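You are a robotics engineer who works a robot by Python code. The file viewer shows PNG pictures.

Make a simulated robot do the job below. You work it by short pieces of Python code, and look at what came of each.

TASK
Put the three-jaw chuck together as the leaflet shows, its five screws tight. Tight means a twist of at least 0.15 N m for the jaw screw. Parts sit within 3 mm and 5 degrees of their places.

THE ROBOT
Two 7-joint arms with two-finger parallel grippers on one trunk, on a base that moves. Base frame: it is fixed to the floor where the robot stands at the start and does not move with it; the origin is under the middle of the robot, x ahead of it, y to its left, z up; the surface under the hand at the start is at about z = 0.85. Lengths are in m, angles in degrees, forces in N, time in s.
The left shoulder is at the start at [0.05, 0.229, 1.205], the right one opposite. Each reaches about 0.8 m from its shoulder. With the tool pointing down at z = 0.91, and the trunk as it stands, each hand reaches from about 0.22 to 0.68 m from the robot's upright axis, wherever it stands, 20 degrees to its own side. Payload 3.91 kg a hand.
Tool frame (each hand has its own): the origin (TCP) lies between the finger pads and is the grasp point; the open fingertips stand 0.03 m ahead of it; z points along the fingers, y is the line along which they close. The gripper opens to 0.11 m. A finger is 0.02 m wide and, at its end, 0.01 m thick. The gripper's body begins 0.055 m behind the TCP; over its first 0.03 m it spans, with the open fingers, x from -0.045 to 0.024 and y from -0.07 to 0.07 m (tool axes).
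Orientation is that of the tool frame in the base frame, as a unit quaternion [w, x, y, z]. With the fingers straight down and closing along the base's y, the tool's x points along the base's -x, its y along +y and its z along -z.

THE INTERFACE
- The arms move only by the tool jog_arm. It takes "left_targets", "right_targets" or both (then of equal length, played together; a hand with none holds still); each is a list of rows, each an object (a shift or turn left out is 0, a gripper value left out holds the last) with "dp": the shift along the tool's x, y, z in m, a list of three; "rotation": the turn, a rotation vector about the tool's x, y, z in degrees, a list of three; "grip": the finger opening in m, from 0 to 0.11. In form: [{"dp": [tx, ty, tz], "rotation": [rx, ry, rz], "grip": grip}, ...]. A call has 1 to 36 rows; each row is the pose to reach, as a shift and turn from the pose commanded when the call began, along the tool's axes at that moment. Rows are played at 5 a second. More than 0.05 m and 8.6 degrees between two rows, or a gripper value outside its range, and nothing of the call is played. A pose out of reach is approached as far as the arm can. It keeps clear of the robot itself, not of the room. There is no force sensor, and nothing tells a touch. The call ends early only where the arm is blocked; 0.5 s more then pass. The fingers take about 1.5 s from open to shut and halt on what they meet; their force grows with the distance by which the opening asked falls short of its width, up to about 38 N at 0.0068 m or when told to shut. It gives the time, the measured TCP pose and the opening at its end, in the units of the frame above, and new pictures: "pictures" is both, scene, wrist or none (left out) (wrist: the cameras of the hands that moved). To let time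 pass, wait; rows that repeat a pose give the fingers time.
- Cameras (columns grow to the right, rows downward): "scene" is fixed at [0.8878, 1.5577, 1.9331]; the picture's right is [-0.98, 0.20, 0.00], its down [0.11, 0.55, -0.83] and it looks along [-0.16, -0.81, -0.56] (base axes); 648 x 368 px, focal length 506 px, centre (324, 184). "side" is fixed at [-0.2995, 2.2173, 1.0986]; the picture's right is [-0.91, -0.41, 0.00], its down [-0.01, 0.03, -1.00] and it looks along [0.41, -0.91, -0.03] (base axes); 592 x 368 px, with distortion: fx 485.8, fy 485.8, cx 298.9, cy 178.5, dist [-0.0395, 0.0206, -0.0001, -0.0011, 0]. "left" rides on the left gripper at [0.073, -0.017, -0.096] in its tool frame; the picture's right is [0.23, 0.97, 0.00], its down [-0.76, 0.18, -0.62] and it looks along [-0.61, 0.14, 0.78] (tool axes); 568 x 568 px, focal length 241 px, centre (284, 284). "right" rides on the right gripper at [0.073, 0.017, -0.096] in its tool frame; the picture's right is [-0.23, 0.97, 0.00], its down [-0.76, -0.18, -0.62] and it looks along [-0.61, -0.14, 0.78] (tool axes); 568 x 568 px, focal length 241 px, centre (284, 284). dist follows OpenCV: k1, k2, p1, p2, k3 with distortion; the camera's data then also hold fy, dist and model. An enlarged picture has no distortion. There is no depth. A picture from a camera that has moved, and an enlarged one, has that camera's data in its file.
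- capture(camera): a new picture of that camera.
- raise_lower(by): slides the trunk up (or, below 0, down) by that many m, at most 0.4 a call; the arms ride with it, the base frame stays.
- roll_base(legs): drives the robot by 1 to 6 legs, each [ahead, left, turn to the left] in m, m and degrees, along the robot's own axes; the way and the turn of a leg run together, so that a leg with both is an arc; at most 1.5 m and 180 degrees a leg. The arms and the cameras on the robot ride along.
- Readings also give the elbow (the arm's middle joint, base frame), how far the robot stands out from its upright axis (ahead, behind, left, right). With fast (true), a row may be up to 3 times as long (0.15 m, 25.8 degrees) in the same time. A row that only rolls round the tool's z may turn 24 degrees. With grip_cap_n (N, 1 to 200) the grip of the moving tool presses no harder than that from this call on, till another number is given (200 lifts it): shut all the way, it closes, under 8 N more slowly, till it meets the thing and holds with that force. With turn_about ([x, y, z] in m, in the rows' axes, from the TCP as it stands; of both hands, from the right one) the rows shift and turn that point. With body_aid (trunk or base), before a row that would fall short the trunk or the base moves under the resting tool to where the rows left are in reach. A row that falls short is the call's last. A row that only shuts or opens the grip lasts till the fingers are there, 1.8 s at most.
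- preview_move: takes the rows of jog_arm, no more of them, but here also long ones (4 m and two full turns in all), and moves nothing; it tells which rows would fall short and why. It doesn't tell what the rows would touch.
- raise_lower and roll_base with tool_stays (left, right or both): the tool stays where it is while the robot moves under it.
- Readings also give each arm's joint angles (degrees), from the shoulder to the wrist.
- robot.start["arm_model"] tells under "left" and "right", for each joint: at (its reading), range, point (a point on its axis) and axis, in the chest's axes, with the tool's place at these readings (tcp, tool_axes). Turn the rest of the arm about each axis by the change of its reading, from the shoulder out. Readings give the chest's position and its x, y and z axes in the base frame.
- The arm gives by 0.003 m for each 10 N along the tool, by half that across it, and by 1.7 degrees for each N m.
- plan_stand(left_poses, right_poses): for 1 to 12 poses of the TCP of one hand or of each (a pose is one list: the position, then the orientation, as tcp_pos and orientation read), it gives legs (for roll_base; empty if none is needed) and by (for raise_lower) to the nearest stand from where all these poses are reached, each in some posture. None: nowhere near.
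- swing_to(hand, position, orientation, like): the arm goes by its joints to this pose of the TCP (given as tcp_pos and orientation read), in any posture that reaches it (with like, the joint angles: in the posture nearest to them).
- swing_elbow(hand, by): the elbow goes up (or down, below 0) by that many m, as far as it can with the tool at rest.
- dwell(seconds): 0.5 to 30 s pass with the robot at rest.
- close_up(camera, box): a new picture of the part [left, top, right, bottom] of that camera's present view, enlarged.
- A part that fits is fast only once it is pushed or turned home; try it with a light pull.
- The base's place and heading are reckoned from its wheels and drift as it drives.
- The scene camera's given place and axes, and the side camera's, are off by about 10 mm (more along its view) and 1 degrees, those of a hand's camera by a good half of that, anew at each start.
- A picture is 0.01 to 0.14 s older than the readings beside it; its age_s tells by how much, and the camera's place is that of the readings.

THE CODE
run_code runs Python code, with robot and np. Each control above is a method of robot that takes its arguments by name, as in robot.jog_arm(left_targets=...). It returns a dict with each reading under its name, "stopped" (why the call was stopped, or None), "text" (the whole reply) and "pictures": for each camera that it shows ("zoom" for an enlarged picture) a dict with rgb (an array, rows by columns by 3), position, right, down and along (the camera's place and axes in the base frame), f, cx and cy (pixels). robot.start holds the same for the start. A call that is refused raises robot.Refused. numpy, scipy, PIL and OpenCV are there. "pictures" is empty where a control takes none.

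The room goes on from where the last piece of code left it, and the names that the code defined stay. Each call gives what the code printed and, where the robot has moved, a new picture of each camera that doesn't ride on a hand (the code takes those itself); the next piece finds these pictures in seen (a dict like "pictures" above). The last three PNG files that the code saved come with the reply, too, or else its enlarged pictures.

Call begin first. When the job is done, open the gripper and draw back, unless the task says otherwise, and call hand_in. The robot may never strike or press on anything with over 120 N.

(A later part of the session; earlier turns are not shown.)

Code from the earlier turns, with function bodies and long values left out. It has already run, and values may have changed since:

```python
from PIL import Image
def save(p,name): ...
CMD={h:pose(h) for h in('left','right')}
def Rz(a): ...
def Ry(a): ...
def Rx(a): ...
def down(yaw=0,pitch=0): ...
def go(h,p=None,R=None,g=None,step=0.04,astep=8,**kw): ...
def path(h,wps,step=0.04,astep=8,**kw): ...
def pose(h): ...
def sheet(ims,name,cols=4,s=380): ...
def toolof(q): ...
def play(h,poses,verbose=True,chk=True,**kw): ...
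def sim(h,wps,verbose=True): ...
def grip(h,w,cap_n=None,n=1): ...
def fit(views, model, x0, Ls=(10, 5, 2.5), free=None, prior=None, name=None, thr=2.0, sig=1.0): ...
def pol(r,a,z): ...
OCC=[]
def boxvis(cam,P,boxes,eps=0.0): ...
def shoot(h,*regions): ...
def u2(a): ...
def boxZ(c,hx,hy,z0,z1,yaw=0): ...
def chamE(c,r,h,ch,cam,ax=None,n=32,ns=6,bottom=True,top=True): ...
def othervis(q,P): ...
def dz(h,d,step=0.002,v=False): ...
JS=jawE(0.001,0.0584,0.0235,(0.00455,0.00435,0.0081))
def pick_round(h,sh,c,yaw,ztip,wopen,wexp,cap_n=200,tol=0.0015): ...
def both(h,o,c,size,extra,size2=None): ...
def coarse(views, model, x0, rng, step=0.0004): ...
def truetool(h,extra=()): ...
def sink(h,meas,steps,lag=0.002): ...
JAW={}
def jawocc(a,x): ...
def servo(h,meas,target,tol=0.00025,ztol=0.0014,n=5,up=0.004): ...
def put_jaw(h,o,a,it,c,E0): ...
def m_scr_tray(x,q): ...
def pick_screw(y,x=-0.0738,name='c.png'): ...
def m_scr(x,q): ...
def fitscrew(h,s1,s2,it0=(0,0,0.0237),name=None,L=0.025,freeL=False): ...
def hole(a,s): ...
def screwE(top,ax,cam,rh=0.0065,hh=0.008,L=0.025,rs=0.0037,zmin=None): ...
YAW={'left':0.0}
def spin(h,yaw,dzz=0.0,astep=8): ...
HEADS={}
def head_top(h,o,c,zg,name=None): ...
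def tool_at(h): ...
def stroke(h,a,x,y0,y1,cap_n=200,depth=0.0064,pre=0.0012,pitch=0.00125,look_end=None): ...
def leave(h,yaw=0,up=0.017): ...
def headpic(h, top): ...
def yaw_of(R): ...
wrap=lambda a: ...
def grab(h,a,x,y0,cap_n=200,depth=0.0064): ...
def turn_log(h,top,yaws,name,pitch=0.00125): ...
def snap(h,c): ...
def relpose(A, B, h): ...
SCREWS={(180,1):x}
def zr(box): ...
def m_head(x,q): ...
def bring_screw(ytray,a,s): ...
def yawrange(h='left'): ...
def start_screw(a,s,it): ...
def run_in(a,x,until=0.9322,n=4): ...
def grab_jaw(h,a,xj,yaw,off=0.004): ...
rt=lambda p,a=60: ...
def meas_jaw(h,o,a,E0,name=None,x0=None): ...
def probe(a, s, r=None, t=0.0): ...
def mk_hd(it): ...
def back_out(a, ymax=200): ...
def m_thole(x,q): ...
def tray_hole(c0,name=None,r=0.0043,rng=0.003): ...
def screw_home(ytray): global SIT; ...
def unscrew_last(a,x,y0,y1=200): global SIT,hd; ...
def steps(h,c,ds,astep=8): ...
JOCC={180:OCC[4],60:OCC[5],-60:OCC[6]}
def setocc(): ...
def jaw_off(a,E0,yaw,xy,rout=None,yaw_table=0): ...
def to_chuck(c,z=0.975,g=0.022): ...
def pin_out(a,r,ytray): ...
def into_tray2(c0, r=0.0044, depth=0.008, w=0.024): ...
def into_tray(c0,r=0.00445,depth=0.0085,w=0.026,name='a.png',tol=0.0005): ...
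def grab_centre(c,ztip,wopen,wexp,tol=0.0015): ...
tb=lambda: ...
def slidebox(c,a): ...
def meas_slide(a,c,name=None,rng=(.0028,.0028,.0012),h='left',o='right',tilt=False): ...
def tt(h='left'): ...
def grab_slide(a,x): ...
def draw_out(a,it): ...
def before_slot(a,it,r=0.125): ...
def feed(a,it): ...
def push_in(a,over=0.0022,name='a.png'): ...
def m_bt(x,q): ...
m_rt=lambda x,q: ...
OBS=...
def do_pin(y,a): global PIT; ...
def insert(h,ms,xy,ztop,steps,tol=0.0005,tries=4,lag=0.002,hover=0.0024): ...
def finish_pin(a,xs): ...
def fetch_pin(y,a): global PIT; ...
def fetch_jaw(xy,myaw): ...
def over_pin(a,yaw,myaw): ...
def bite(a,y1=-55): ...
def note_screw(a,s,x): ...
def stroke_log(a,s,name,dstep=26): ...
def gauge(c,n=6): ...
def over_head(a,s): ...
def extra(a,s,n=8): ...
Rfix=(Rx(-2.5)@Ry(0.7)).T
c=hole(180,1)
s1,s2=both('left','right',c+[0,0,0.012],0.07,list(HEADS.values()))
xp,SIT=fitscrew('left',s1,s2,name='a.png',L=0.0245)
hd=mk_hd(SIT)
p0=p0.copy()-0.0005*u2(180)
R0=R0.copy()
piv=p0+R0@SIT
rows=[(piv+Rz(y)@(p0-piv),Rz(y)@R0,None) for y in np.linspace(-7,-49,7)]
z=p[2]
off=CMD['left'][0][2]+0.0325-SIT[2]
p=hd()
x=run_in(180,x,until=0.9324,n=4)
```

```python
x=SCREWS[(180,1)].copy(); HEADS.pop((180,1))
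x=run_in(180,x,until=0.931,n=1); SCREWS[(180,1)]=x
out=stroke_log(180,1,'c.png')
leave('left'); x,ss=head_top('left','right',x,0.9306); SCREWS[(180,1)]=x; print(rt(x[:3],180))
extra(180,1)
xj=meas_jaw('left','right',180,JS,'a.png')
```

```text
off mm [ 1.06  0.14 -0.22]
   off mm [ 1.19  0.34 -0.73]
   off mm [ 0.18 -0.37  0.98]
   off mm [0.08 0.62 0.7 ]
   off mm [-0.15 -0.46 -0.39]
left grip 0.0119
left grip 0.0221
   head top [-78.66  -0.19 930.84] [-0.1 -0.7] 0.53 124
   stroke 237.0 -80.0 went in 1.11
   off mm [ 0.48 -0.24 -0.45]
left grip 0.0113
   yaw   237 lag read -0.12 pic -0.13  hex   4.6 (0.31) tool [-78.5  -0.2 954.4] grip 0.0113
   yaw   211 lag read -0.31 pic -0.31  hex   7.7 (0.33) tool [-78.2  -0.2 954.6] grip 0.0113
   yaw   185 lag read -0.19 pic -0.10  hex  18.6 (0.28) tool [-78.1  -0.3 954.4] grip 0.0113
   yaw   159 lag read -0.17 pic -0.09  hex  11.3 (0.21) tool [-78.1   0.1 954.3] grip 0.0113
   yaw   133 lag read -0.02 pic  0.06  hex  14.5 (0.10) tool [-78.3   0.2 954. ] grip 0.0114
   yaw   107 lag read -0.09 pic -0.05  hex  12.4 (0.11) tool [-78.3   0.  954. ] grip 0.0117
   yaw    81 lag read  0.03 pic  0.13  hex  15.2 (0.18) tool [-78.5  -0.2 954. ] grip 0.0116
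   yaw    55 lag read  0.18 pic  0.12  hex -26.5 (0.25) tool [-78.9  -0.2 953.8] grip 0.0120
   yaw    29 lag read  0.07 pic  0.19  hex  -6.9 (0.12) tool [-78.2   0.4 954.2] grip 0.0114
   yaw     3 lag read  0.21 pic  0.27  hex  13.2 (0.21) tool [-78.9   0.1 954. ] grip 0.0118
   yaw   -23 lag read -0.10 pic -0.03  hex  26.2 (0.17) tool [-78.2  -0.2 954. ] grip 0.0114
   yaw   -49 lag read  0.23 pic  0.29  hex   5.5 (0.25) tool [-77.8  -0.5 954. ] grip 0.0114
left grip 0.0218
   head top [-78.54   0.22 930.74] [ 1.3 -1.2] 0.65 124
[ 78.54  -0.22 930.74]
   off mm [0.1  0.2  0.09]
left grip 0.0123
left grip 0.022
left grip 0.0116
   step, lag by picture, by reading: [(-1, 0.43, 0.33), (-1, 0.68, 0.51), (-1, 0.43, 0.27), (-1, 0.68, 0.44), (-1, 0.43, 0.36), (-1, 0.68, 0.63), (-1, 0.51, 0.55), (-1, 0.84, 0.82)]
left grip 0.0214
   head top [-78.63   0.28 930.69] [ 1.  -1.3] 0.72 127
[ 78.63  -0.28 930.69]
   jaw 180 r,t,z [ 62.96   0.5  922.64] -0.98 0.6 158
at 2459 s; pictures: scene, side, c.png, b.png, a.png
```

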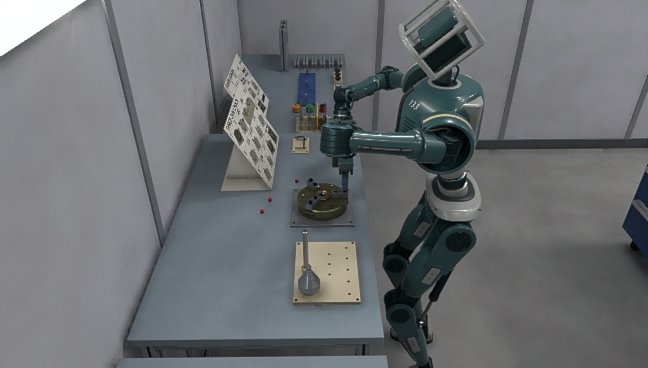

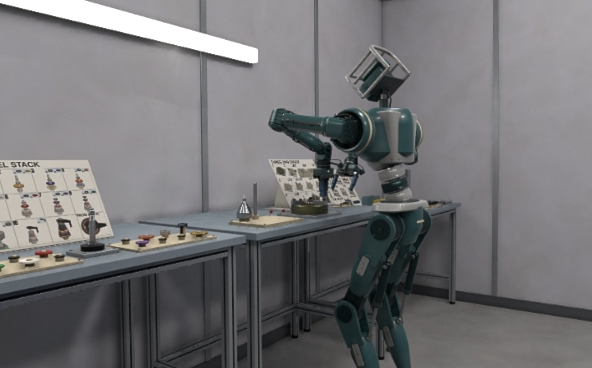

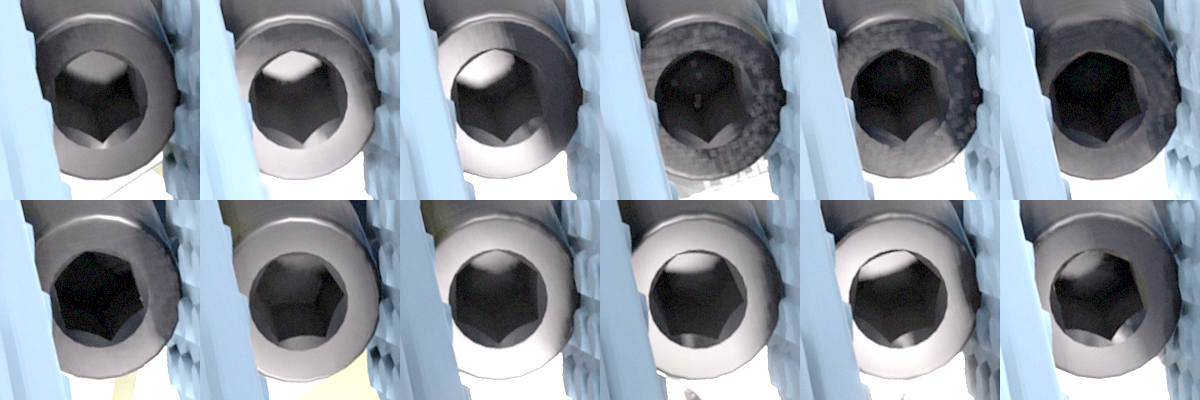

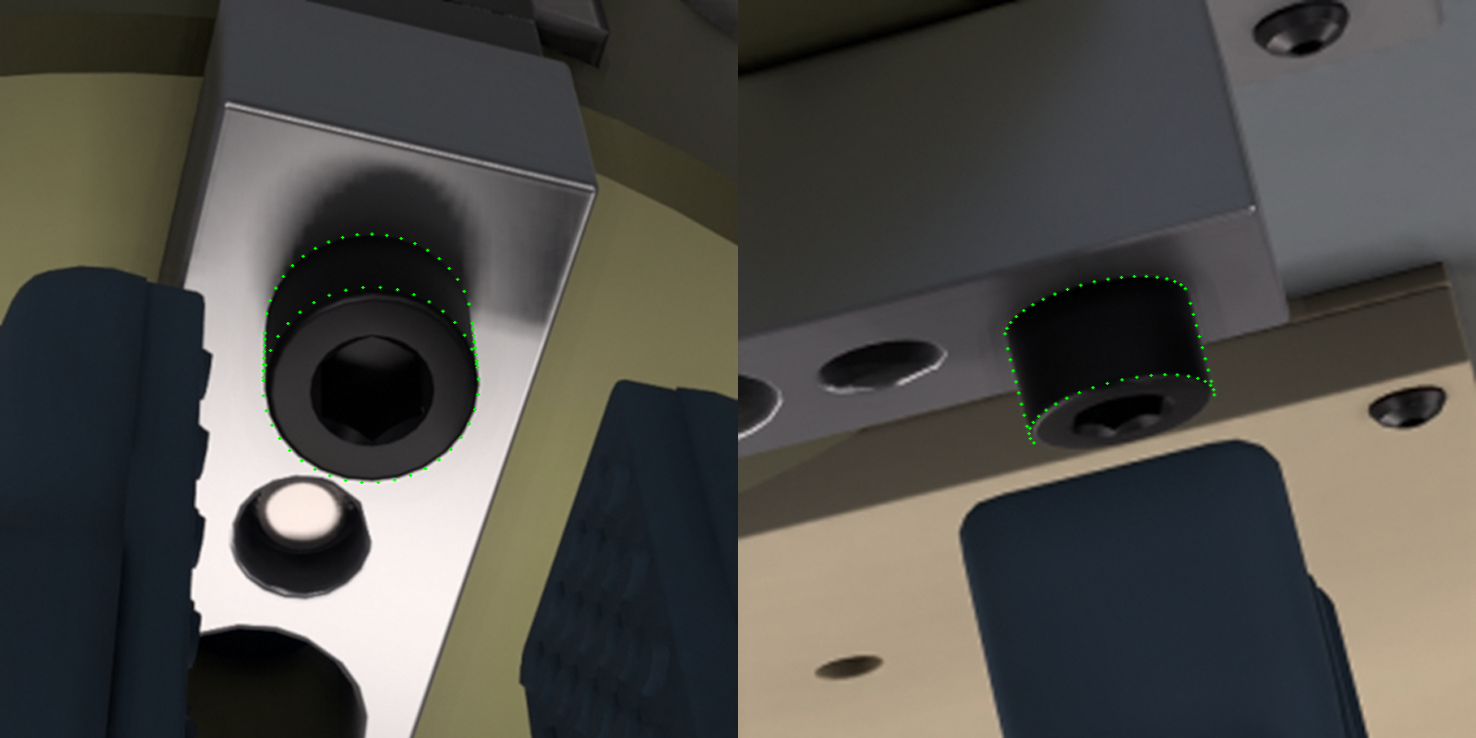

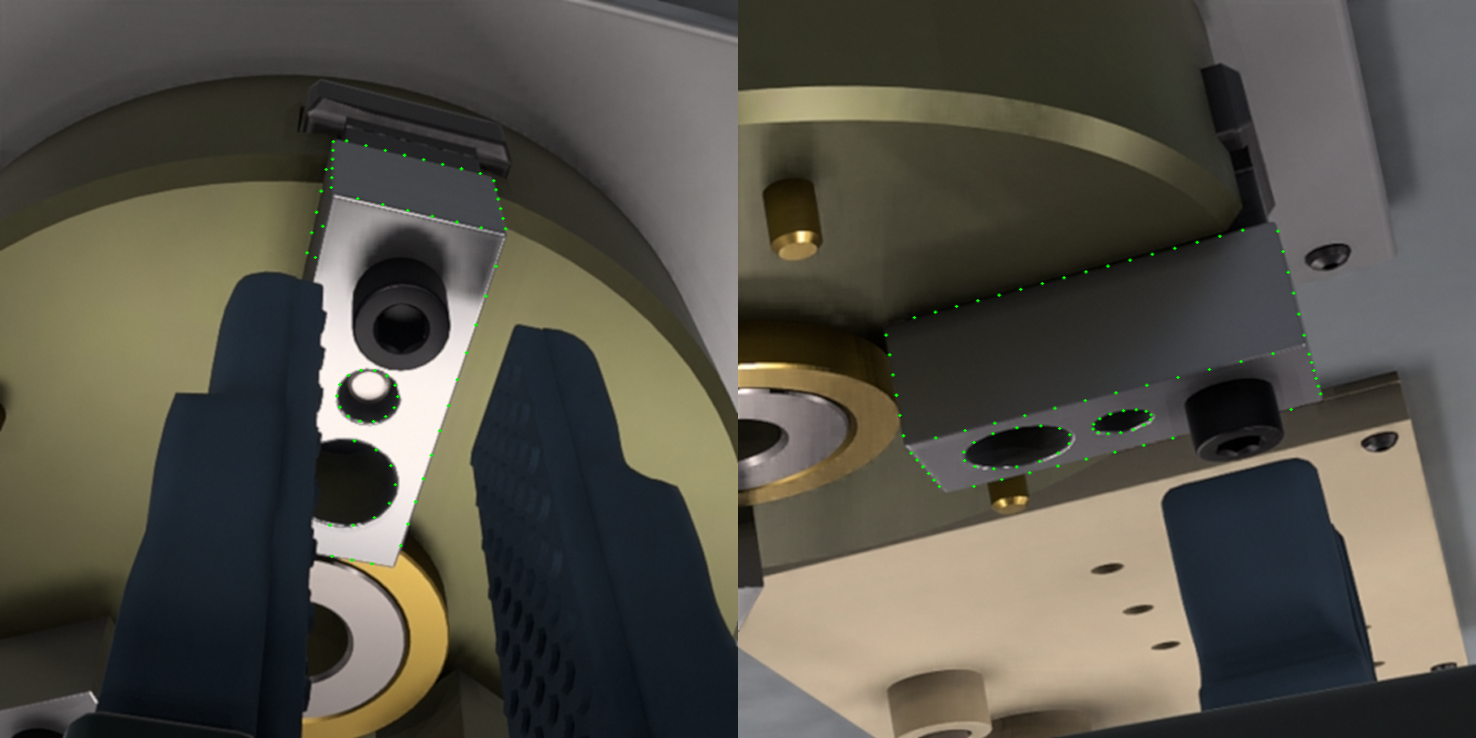

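```python
sheet([np.array(Image.open(f'p{i}.png').convert('RGB')) for i in (7,8,9)],'a.png',3,560)
sheet([np.array(Image.open(f'p{i}.png').convert('RGB')) for i in (10,11,12)],'b.png',3,560)
sheet([np.array(Image.open(f'p{i}.png').convert('RGB')) for i in (1,2,3,4,5,6)],'c.png',3,560)
```

```text
at 2459 s; pictures: a.png, b.png, c.png
```

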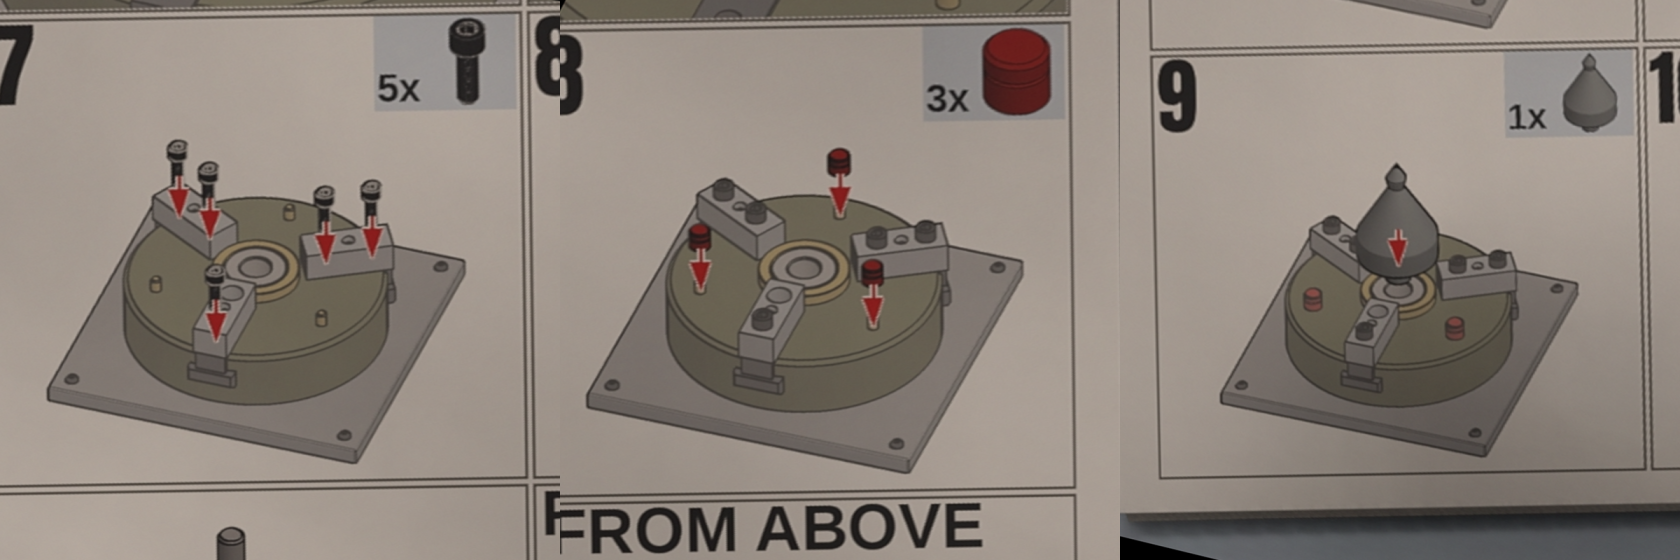

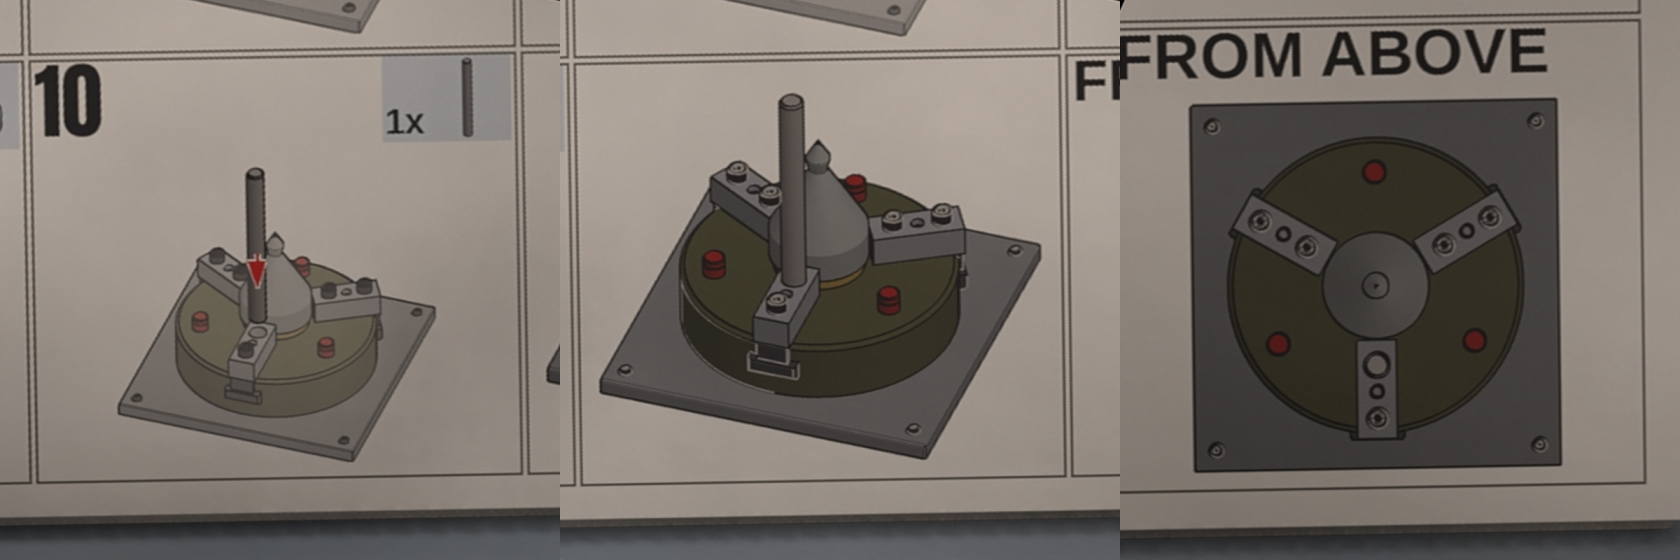

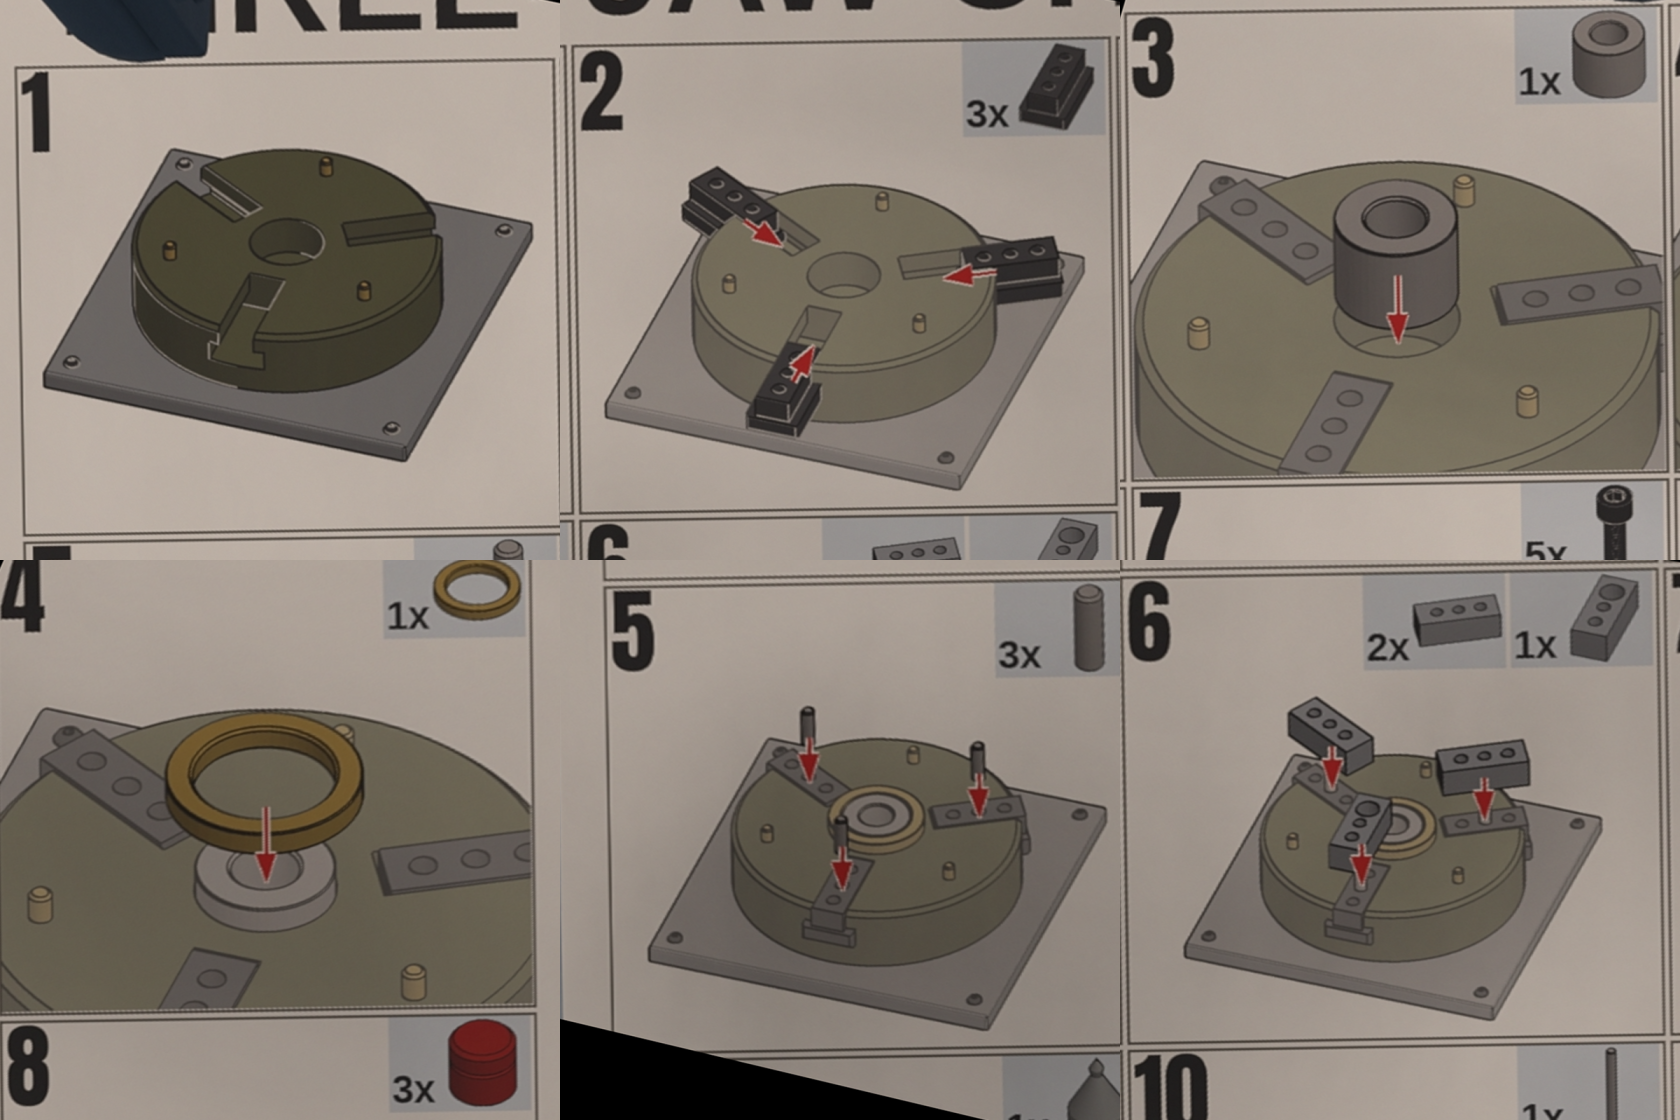

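```python
JOCC[180]=jawocc(180,JAW[180]); setocc()
def m_cap(x,q):
    # x: top xyz, tilt x, tilt y, radius, height, chamfer
    E,V=chamE(x[:3],x[5],x[6],x[7],q['position'],Rx(x[3])@Ry(x[4])); return E,V&othervis(q,E[:,:3])
CAPD=[0.0067,0.0125,0.0008]
def see_cap(xy,yaw=0,free=(0,1)):
    p=CMD['left'][0]
    wp=[(p*[1,1,0]+[0,0,1.0],down(YAW['left']),0.028),([xy[0],xy[1],1.0],down(yaw)),([xy[0],xy[1],0.915],down(yaw))]
    w=sim('left',wp); assert w[0]>0.012
    path('left',wp,step=0.03,verbose=False); YAW['left']=yaw
    sh=shoot('left',([xy[0],xy[1],0.857],0.06))
    x0=coarse([sh[1]],m_cap,np.r_[xy,0.862,0,0,CAPD],(.008,.008,0),0.0004)
    x,e,n=fit([sh[1]],m_cap,x0,Ls=(8,4),free=list(free),name='c.png'); print('   cap',np.round(x[:3]*1000,2),np.round(x[5:]*1000,2),round(e,2),n); return sh,x
sh,x=see_cap((0.212,0.02),0,(0,1,5,6,7))
```

```text
worst (0.07245088523165388, 'body', 'panel', array([0.212, 0.02 , 0.915])) end j [  83.   -1. -109.   30.  -77.   74. -145.] elbow [-0.0368  0.1706  1.1813]
   cap [213.85  23.66 862.  ] [ 6.92 12.32  0.96] 0.2 76
at 2463 s; pictures: scene, side, c.png
```

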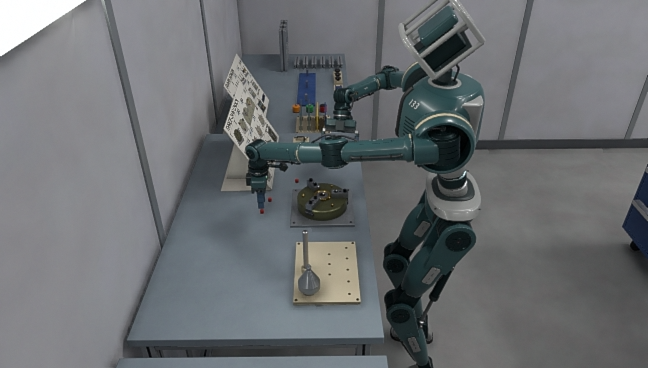

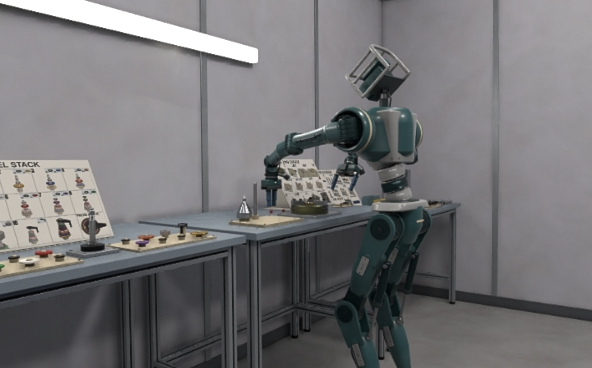

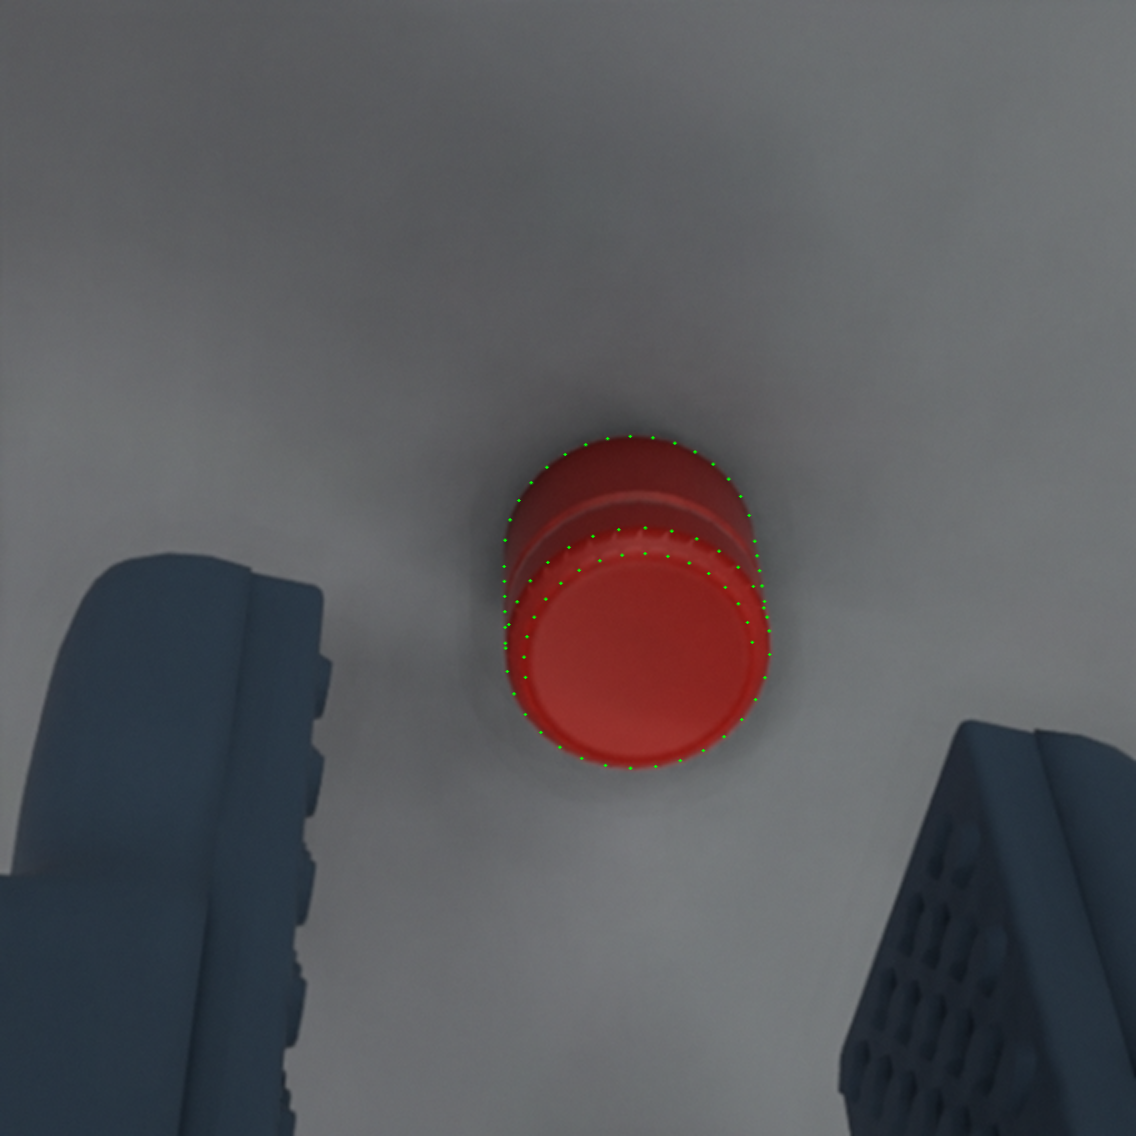

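```python
CAPD=[0.0069,0.0123,0.00096]
def m_nip(x,q):
    E,V=chamE(x[:3],x[3],x[2]-0.902,x[4],q['position']); return E,V&othervis(q,E[:,:3])&boxvis(q['position'],E[:,:3],list(OCC)+list(HEADS.values())+NOCC)
NOCC=[]; NIP={}
def bring_cap(sh,x,a,yaw=0):
    pick_round('left',sh,x[:2],YAW['left'],0.8545,0.028,0.0133,cap_n=20,tol=0.0016)
    dz('left',0.02,0.005); c=pol(0.0674,a,0.9109)
    wp=[(CMD['left'][0]*[1,1,0]+[0,0,1.0],down(YAW['left'])),([c[0],c[1],1.0],down(yaw)),([c[0],c[1],0.97],down(yaw))]
    w=sim('left',wp); assert w[0]>0.012
    path('left',wp,step=0.03,verbose=False); YAW['left']=yaw
    go('left',[c[0],c[1],0.9109+0.009+0.005+0.0305],None,step=0.006,verbose=False)
    return meas_cap(a)
def meas_cap(a,nip=True):
    global NOCC
    c=pol(0.0674,a,0.9109); p=pose('left')[0]
    s1,s2=both('left','right',c+[0,0,0.007],0.05,list(HEADS.values())+[boxZ(p,.007,.007,p[2]-0.037,p[2]-0.022)])
    tp,tR=toolof(s1[0]); x0=coarse([s1[1],s2[1]],m_cap,np.r_[tp+tR@[0,0.0002,0.023],0,0,CAPD],(.0025,.0006,.002))
    x,e,n=fit([s1[1],s2[1]],m_cap,x0,Ls=(8,5,3),free=[0,1,2,3,4],prior=np.array([.001,.001,.001,1,1.5,1,1,1]),name='a.png',sig=1.5)
    b=x[:3]+Rx(x[3])@Ry(x[4])@[0,0,-x[6]]; it=tR.T@(b-tp)
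    print('   cap top',np.round(x[:3]*1000,2),np.round(x[3:5],1),round(e,2),n,'bottom in tool',np.round(it*1000,2))
    if nip:
        NOCC=[boxZ(x[:2],.007,.007,x[2]-0.0123,x[2])]
        xn,e,n=fit([s1[1],s2[1]],m_nip,np.r_[c,0.0034,0.001],Ls=(8,5,3),free=[0,1,3],prior=np.array([.001,.001,.001,.001,.001]),name='b.png',sig=1.2)
        print('   nipple',np.round(xn*1000,2),round(e,2),n); NIP[a]=xn
    return x,it
xc,CIT=bring_cap(sh,x,0)
```

```text
left grip 0.0129
worst (0.07778620937031569, 'body', 'panel', array([0.214, 0.023, 0.929])) end j [  96.   17. -110.   88.  -83.   72. -107.] elbow [-0.0333  0.2681  1.2516]
   cap top [ 67.78   0.62 931.46] [-0.1  0.1] 0.19 35 bottom in tool [-0.57  0.04 33.31]
   nipple [ 67.59   0.06 910.9    3.51   1.  ] 0.34 81
at 2472 s; pictures: scene, side, a.png, b.png
```

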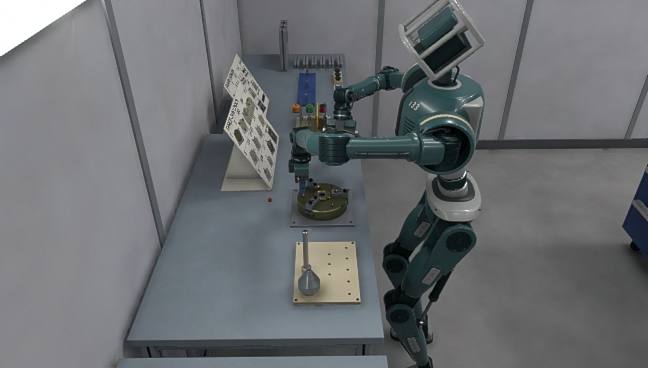

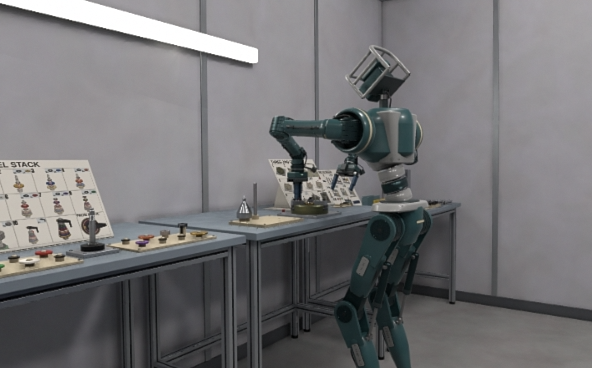

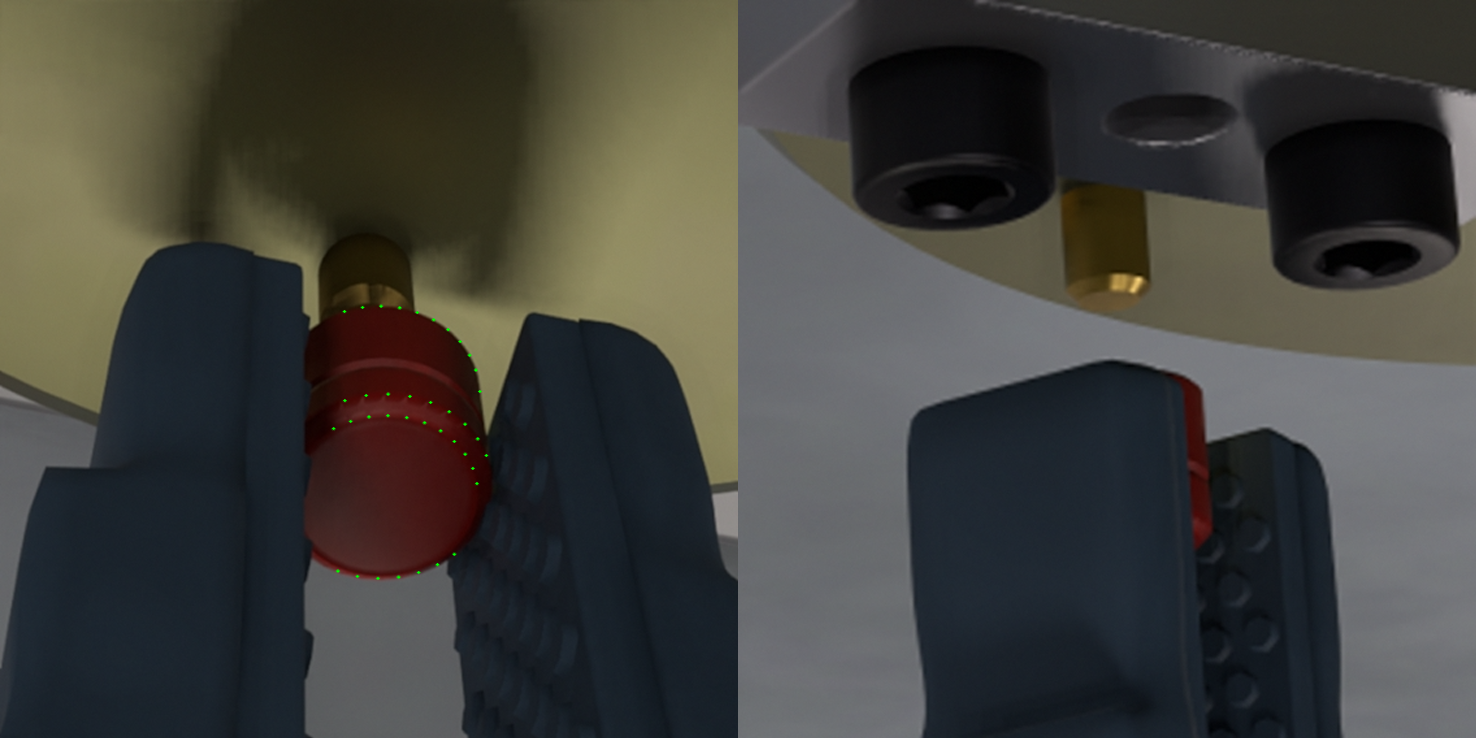

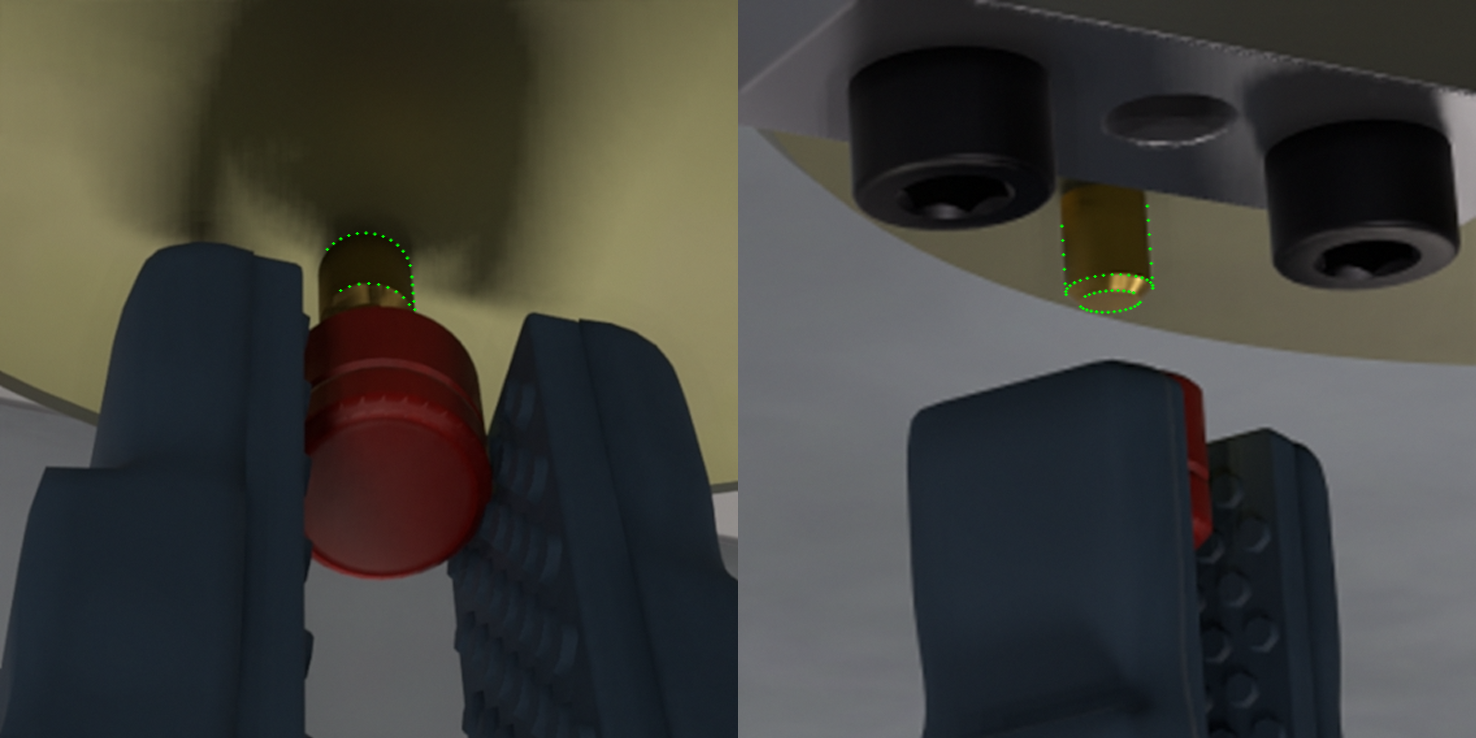

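```python
spin('left',45)
xc,CIT=meas_cap(0)
```

```text
cap top [ 66.45  -0.38 932.29] [-0.7  1.4] 0.56 77 bottom in tool [-0.47 -0.02 33.22]
   nipple [ 67.69   0.06 910.9    3.44   1.  ] 0.29 68
at 2473 s; pictures: scene, side, a.png, b.png
```

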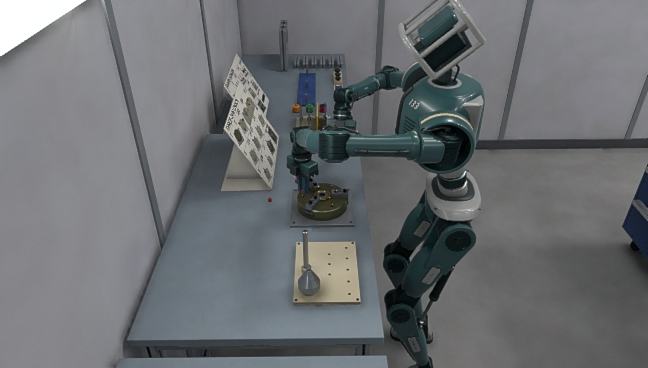

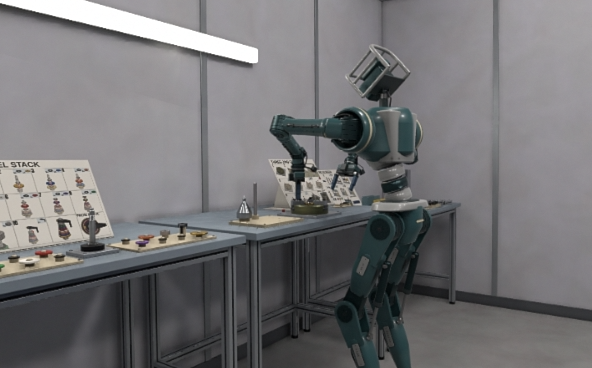

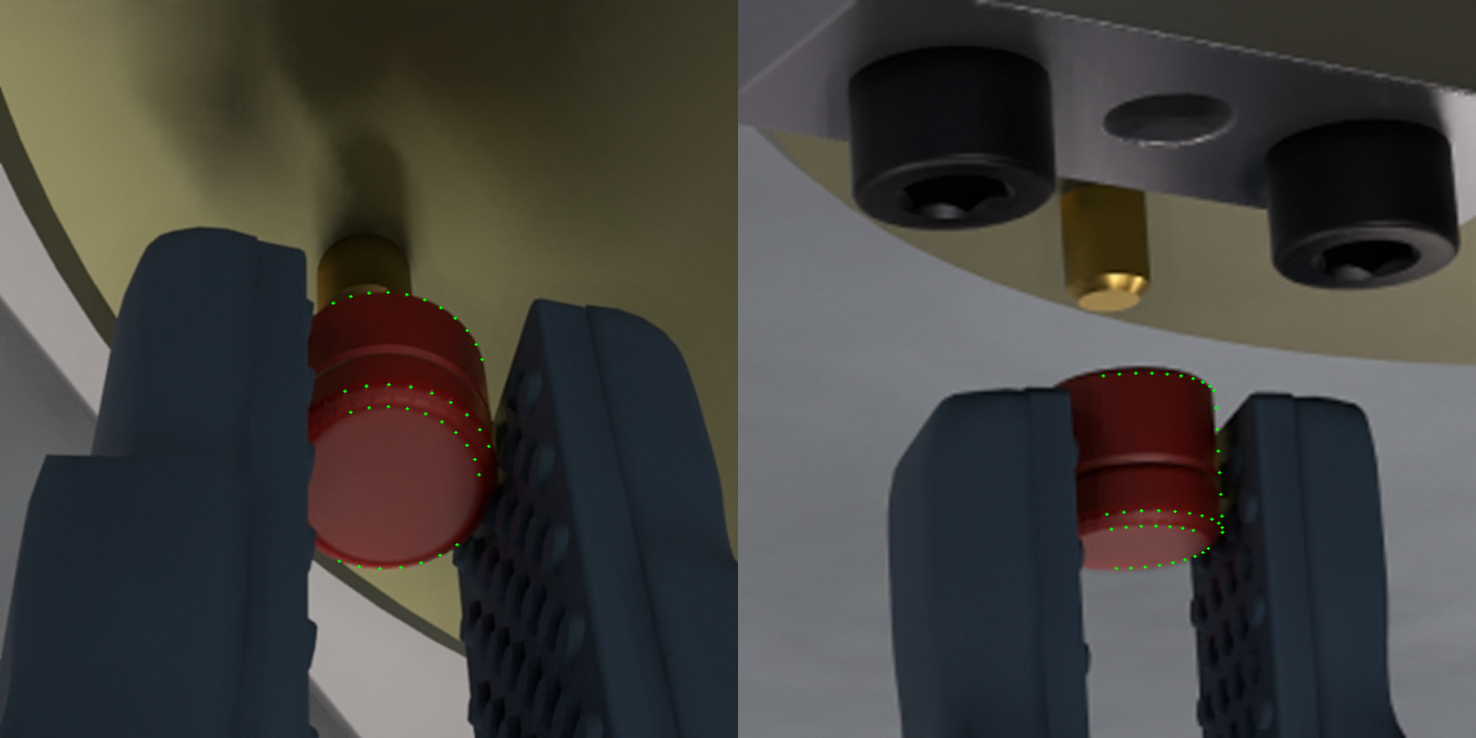

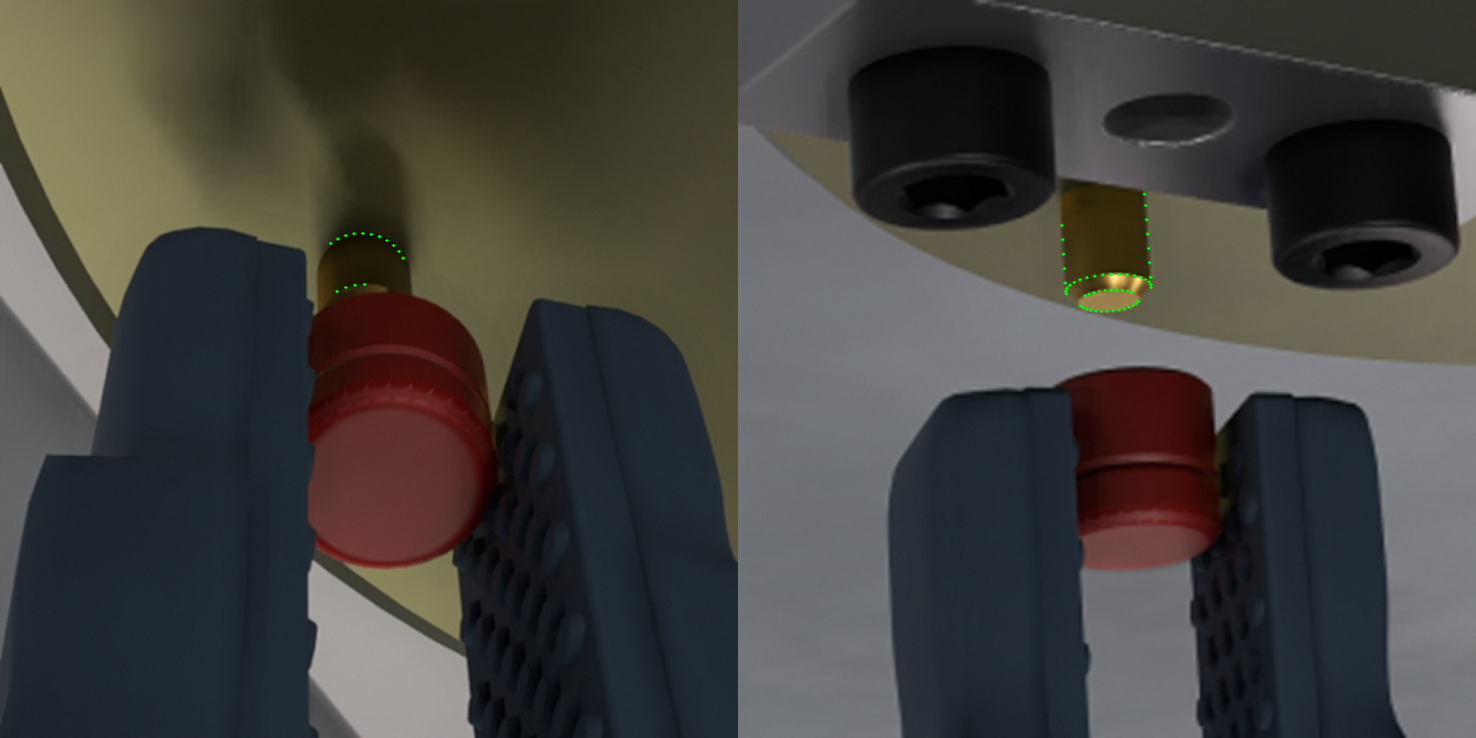

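```python
CAPD=[0.0069,0.0129,0.00096]; CIT=CIT+[0,0,0.0006]
def mk_cap(it):
    def m():
        p=pose('left')[0]; tp,tR=truetool('left',list(HEADS.values())+[boxZ(p,.0072,.0072,p[2]-0.035,p[2]-0.020)]); return tp+tR@it
    return m
mc=mk_cap(CIT); xy=np.array([0.06764,0.00006])
ok=servo('left',mc,[xy[0],xy[1],0.9109+0.0024],tol=0.0004,n=9,up=0.003); print(ok)
if ok: print(sink('left',mc,[0.002,0.002,0.002,0.002,0.002,0.0015,0.0015],lag=0.002))
s=shoot('right',([xy[0],xy[1],0.912],0.05)); save(s[1],'a.png')
```

```text
off mm [-1.48 -0.57  6.08]
   off mm [ 0.57  0.66 -0.49]
   off mm [-0.42 -0.36 -0.48]
   off mm [-0.59 -1.45 -0.89]
   off mm [ 0.51  1.84 -0.3 ]
   off mm [ 0.51 -0.43 -0.74]
   off mm [ 0.54 -0.32  0.21]
   off mm [-0.38  0.57  0.29]
   off mm [ 0.66  0.64 -0.05]
False
at 2482 s; pictures: scene, side, a.png
```

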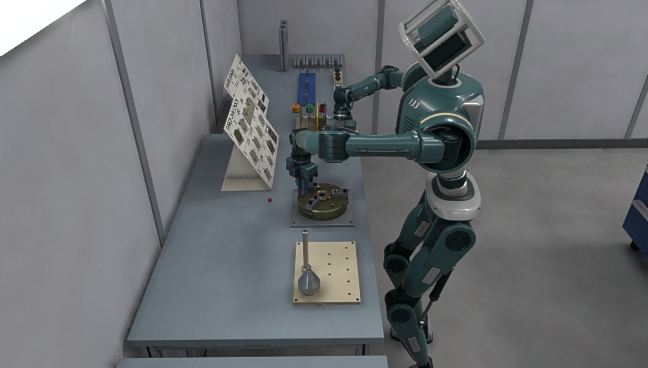

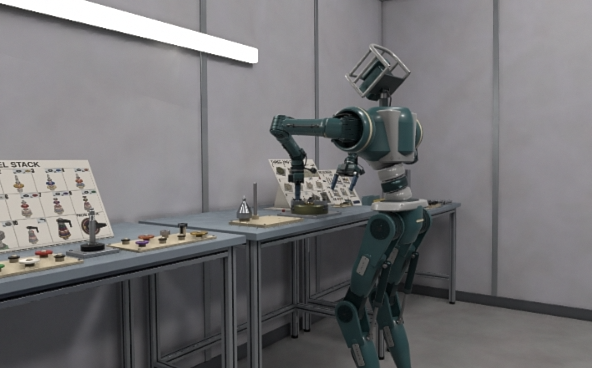

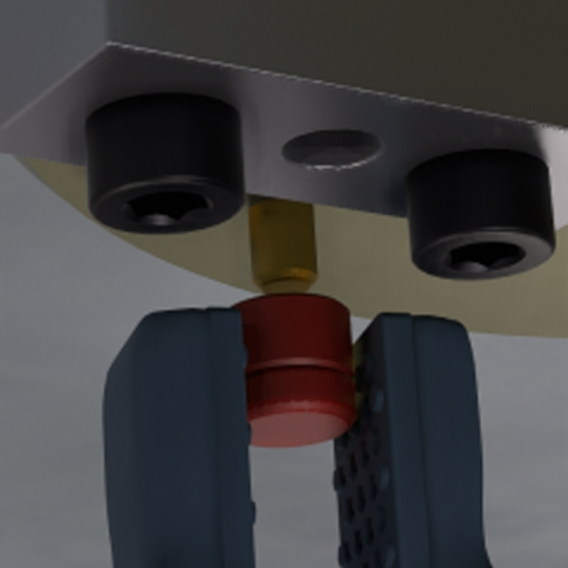

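```python
ok=servo('left',mc,[xy[0],xy[1],0.9109+0.0020],tol=0.0006,n=9,up=0.003); print(ok)
if ok: print(sink('left',mc,[0.002,0.002,0.002,0.002,0.002,0.0015,0.0015],lag=0.002))
s=shoot('right',([xy[0],xy[1],0.912],0.05)); s1=shoot('left',([xy[0],xy[1],0.912],0.05)); sheet([s1[1],s[1]],'a.png',2,700)
```

```text
off mm [0.67 0.64 0.35]
   off mm [-0.27 -0.5   1.41]
   off mm [-0.38 -0.43  0.24]
True
   at [ 67.38  -0.42 910.82] lag -0.29
   at [ 67.41  -0.4  909.31] lag 0.2
   at [ 67.44  -0.23 905.93] lag -1.18
   at [ 66.99   0.11 904.69] lag -0.41
   at [ 67.16   0.19 903.12] lag 0.02
   at [ 67.22   0.07 902.91] lag 1.3
   at [ 67.31  -0.26 902.88] lag 2.78
False
at 2488 s; pictures: scene, side, a.png
```

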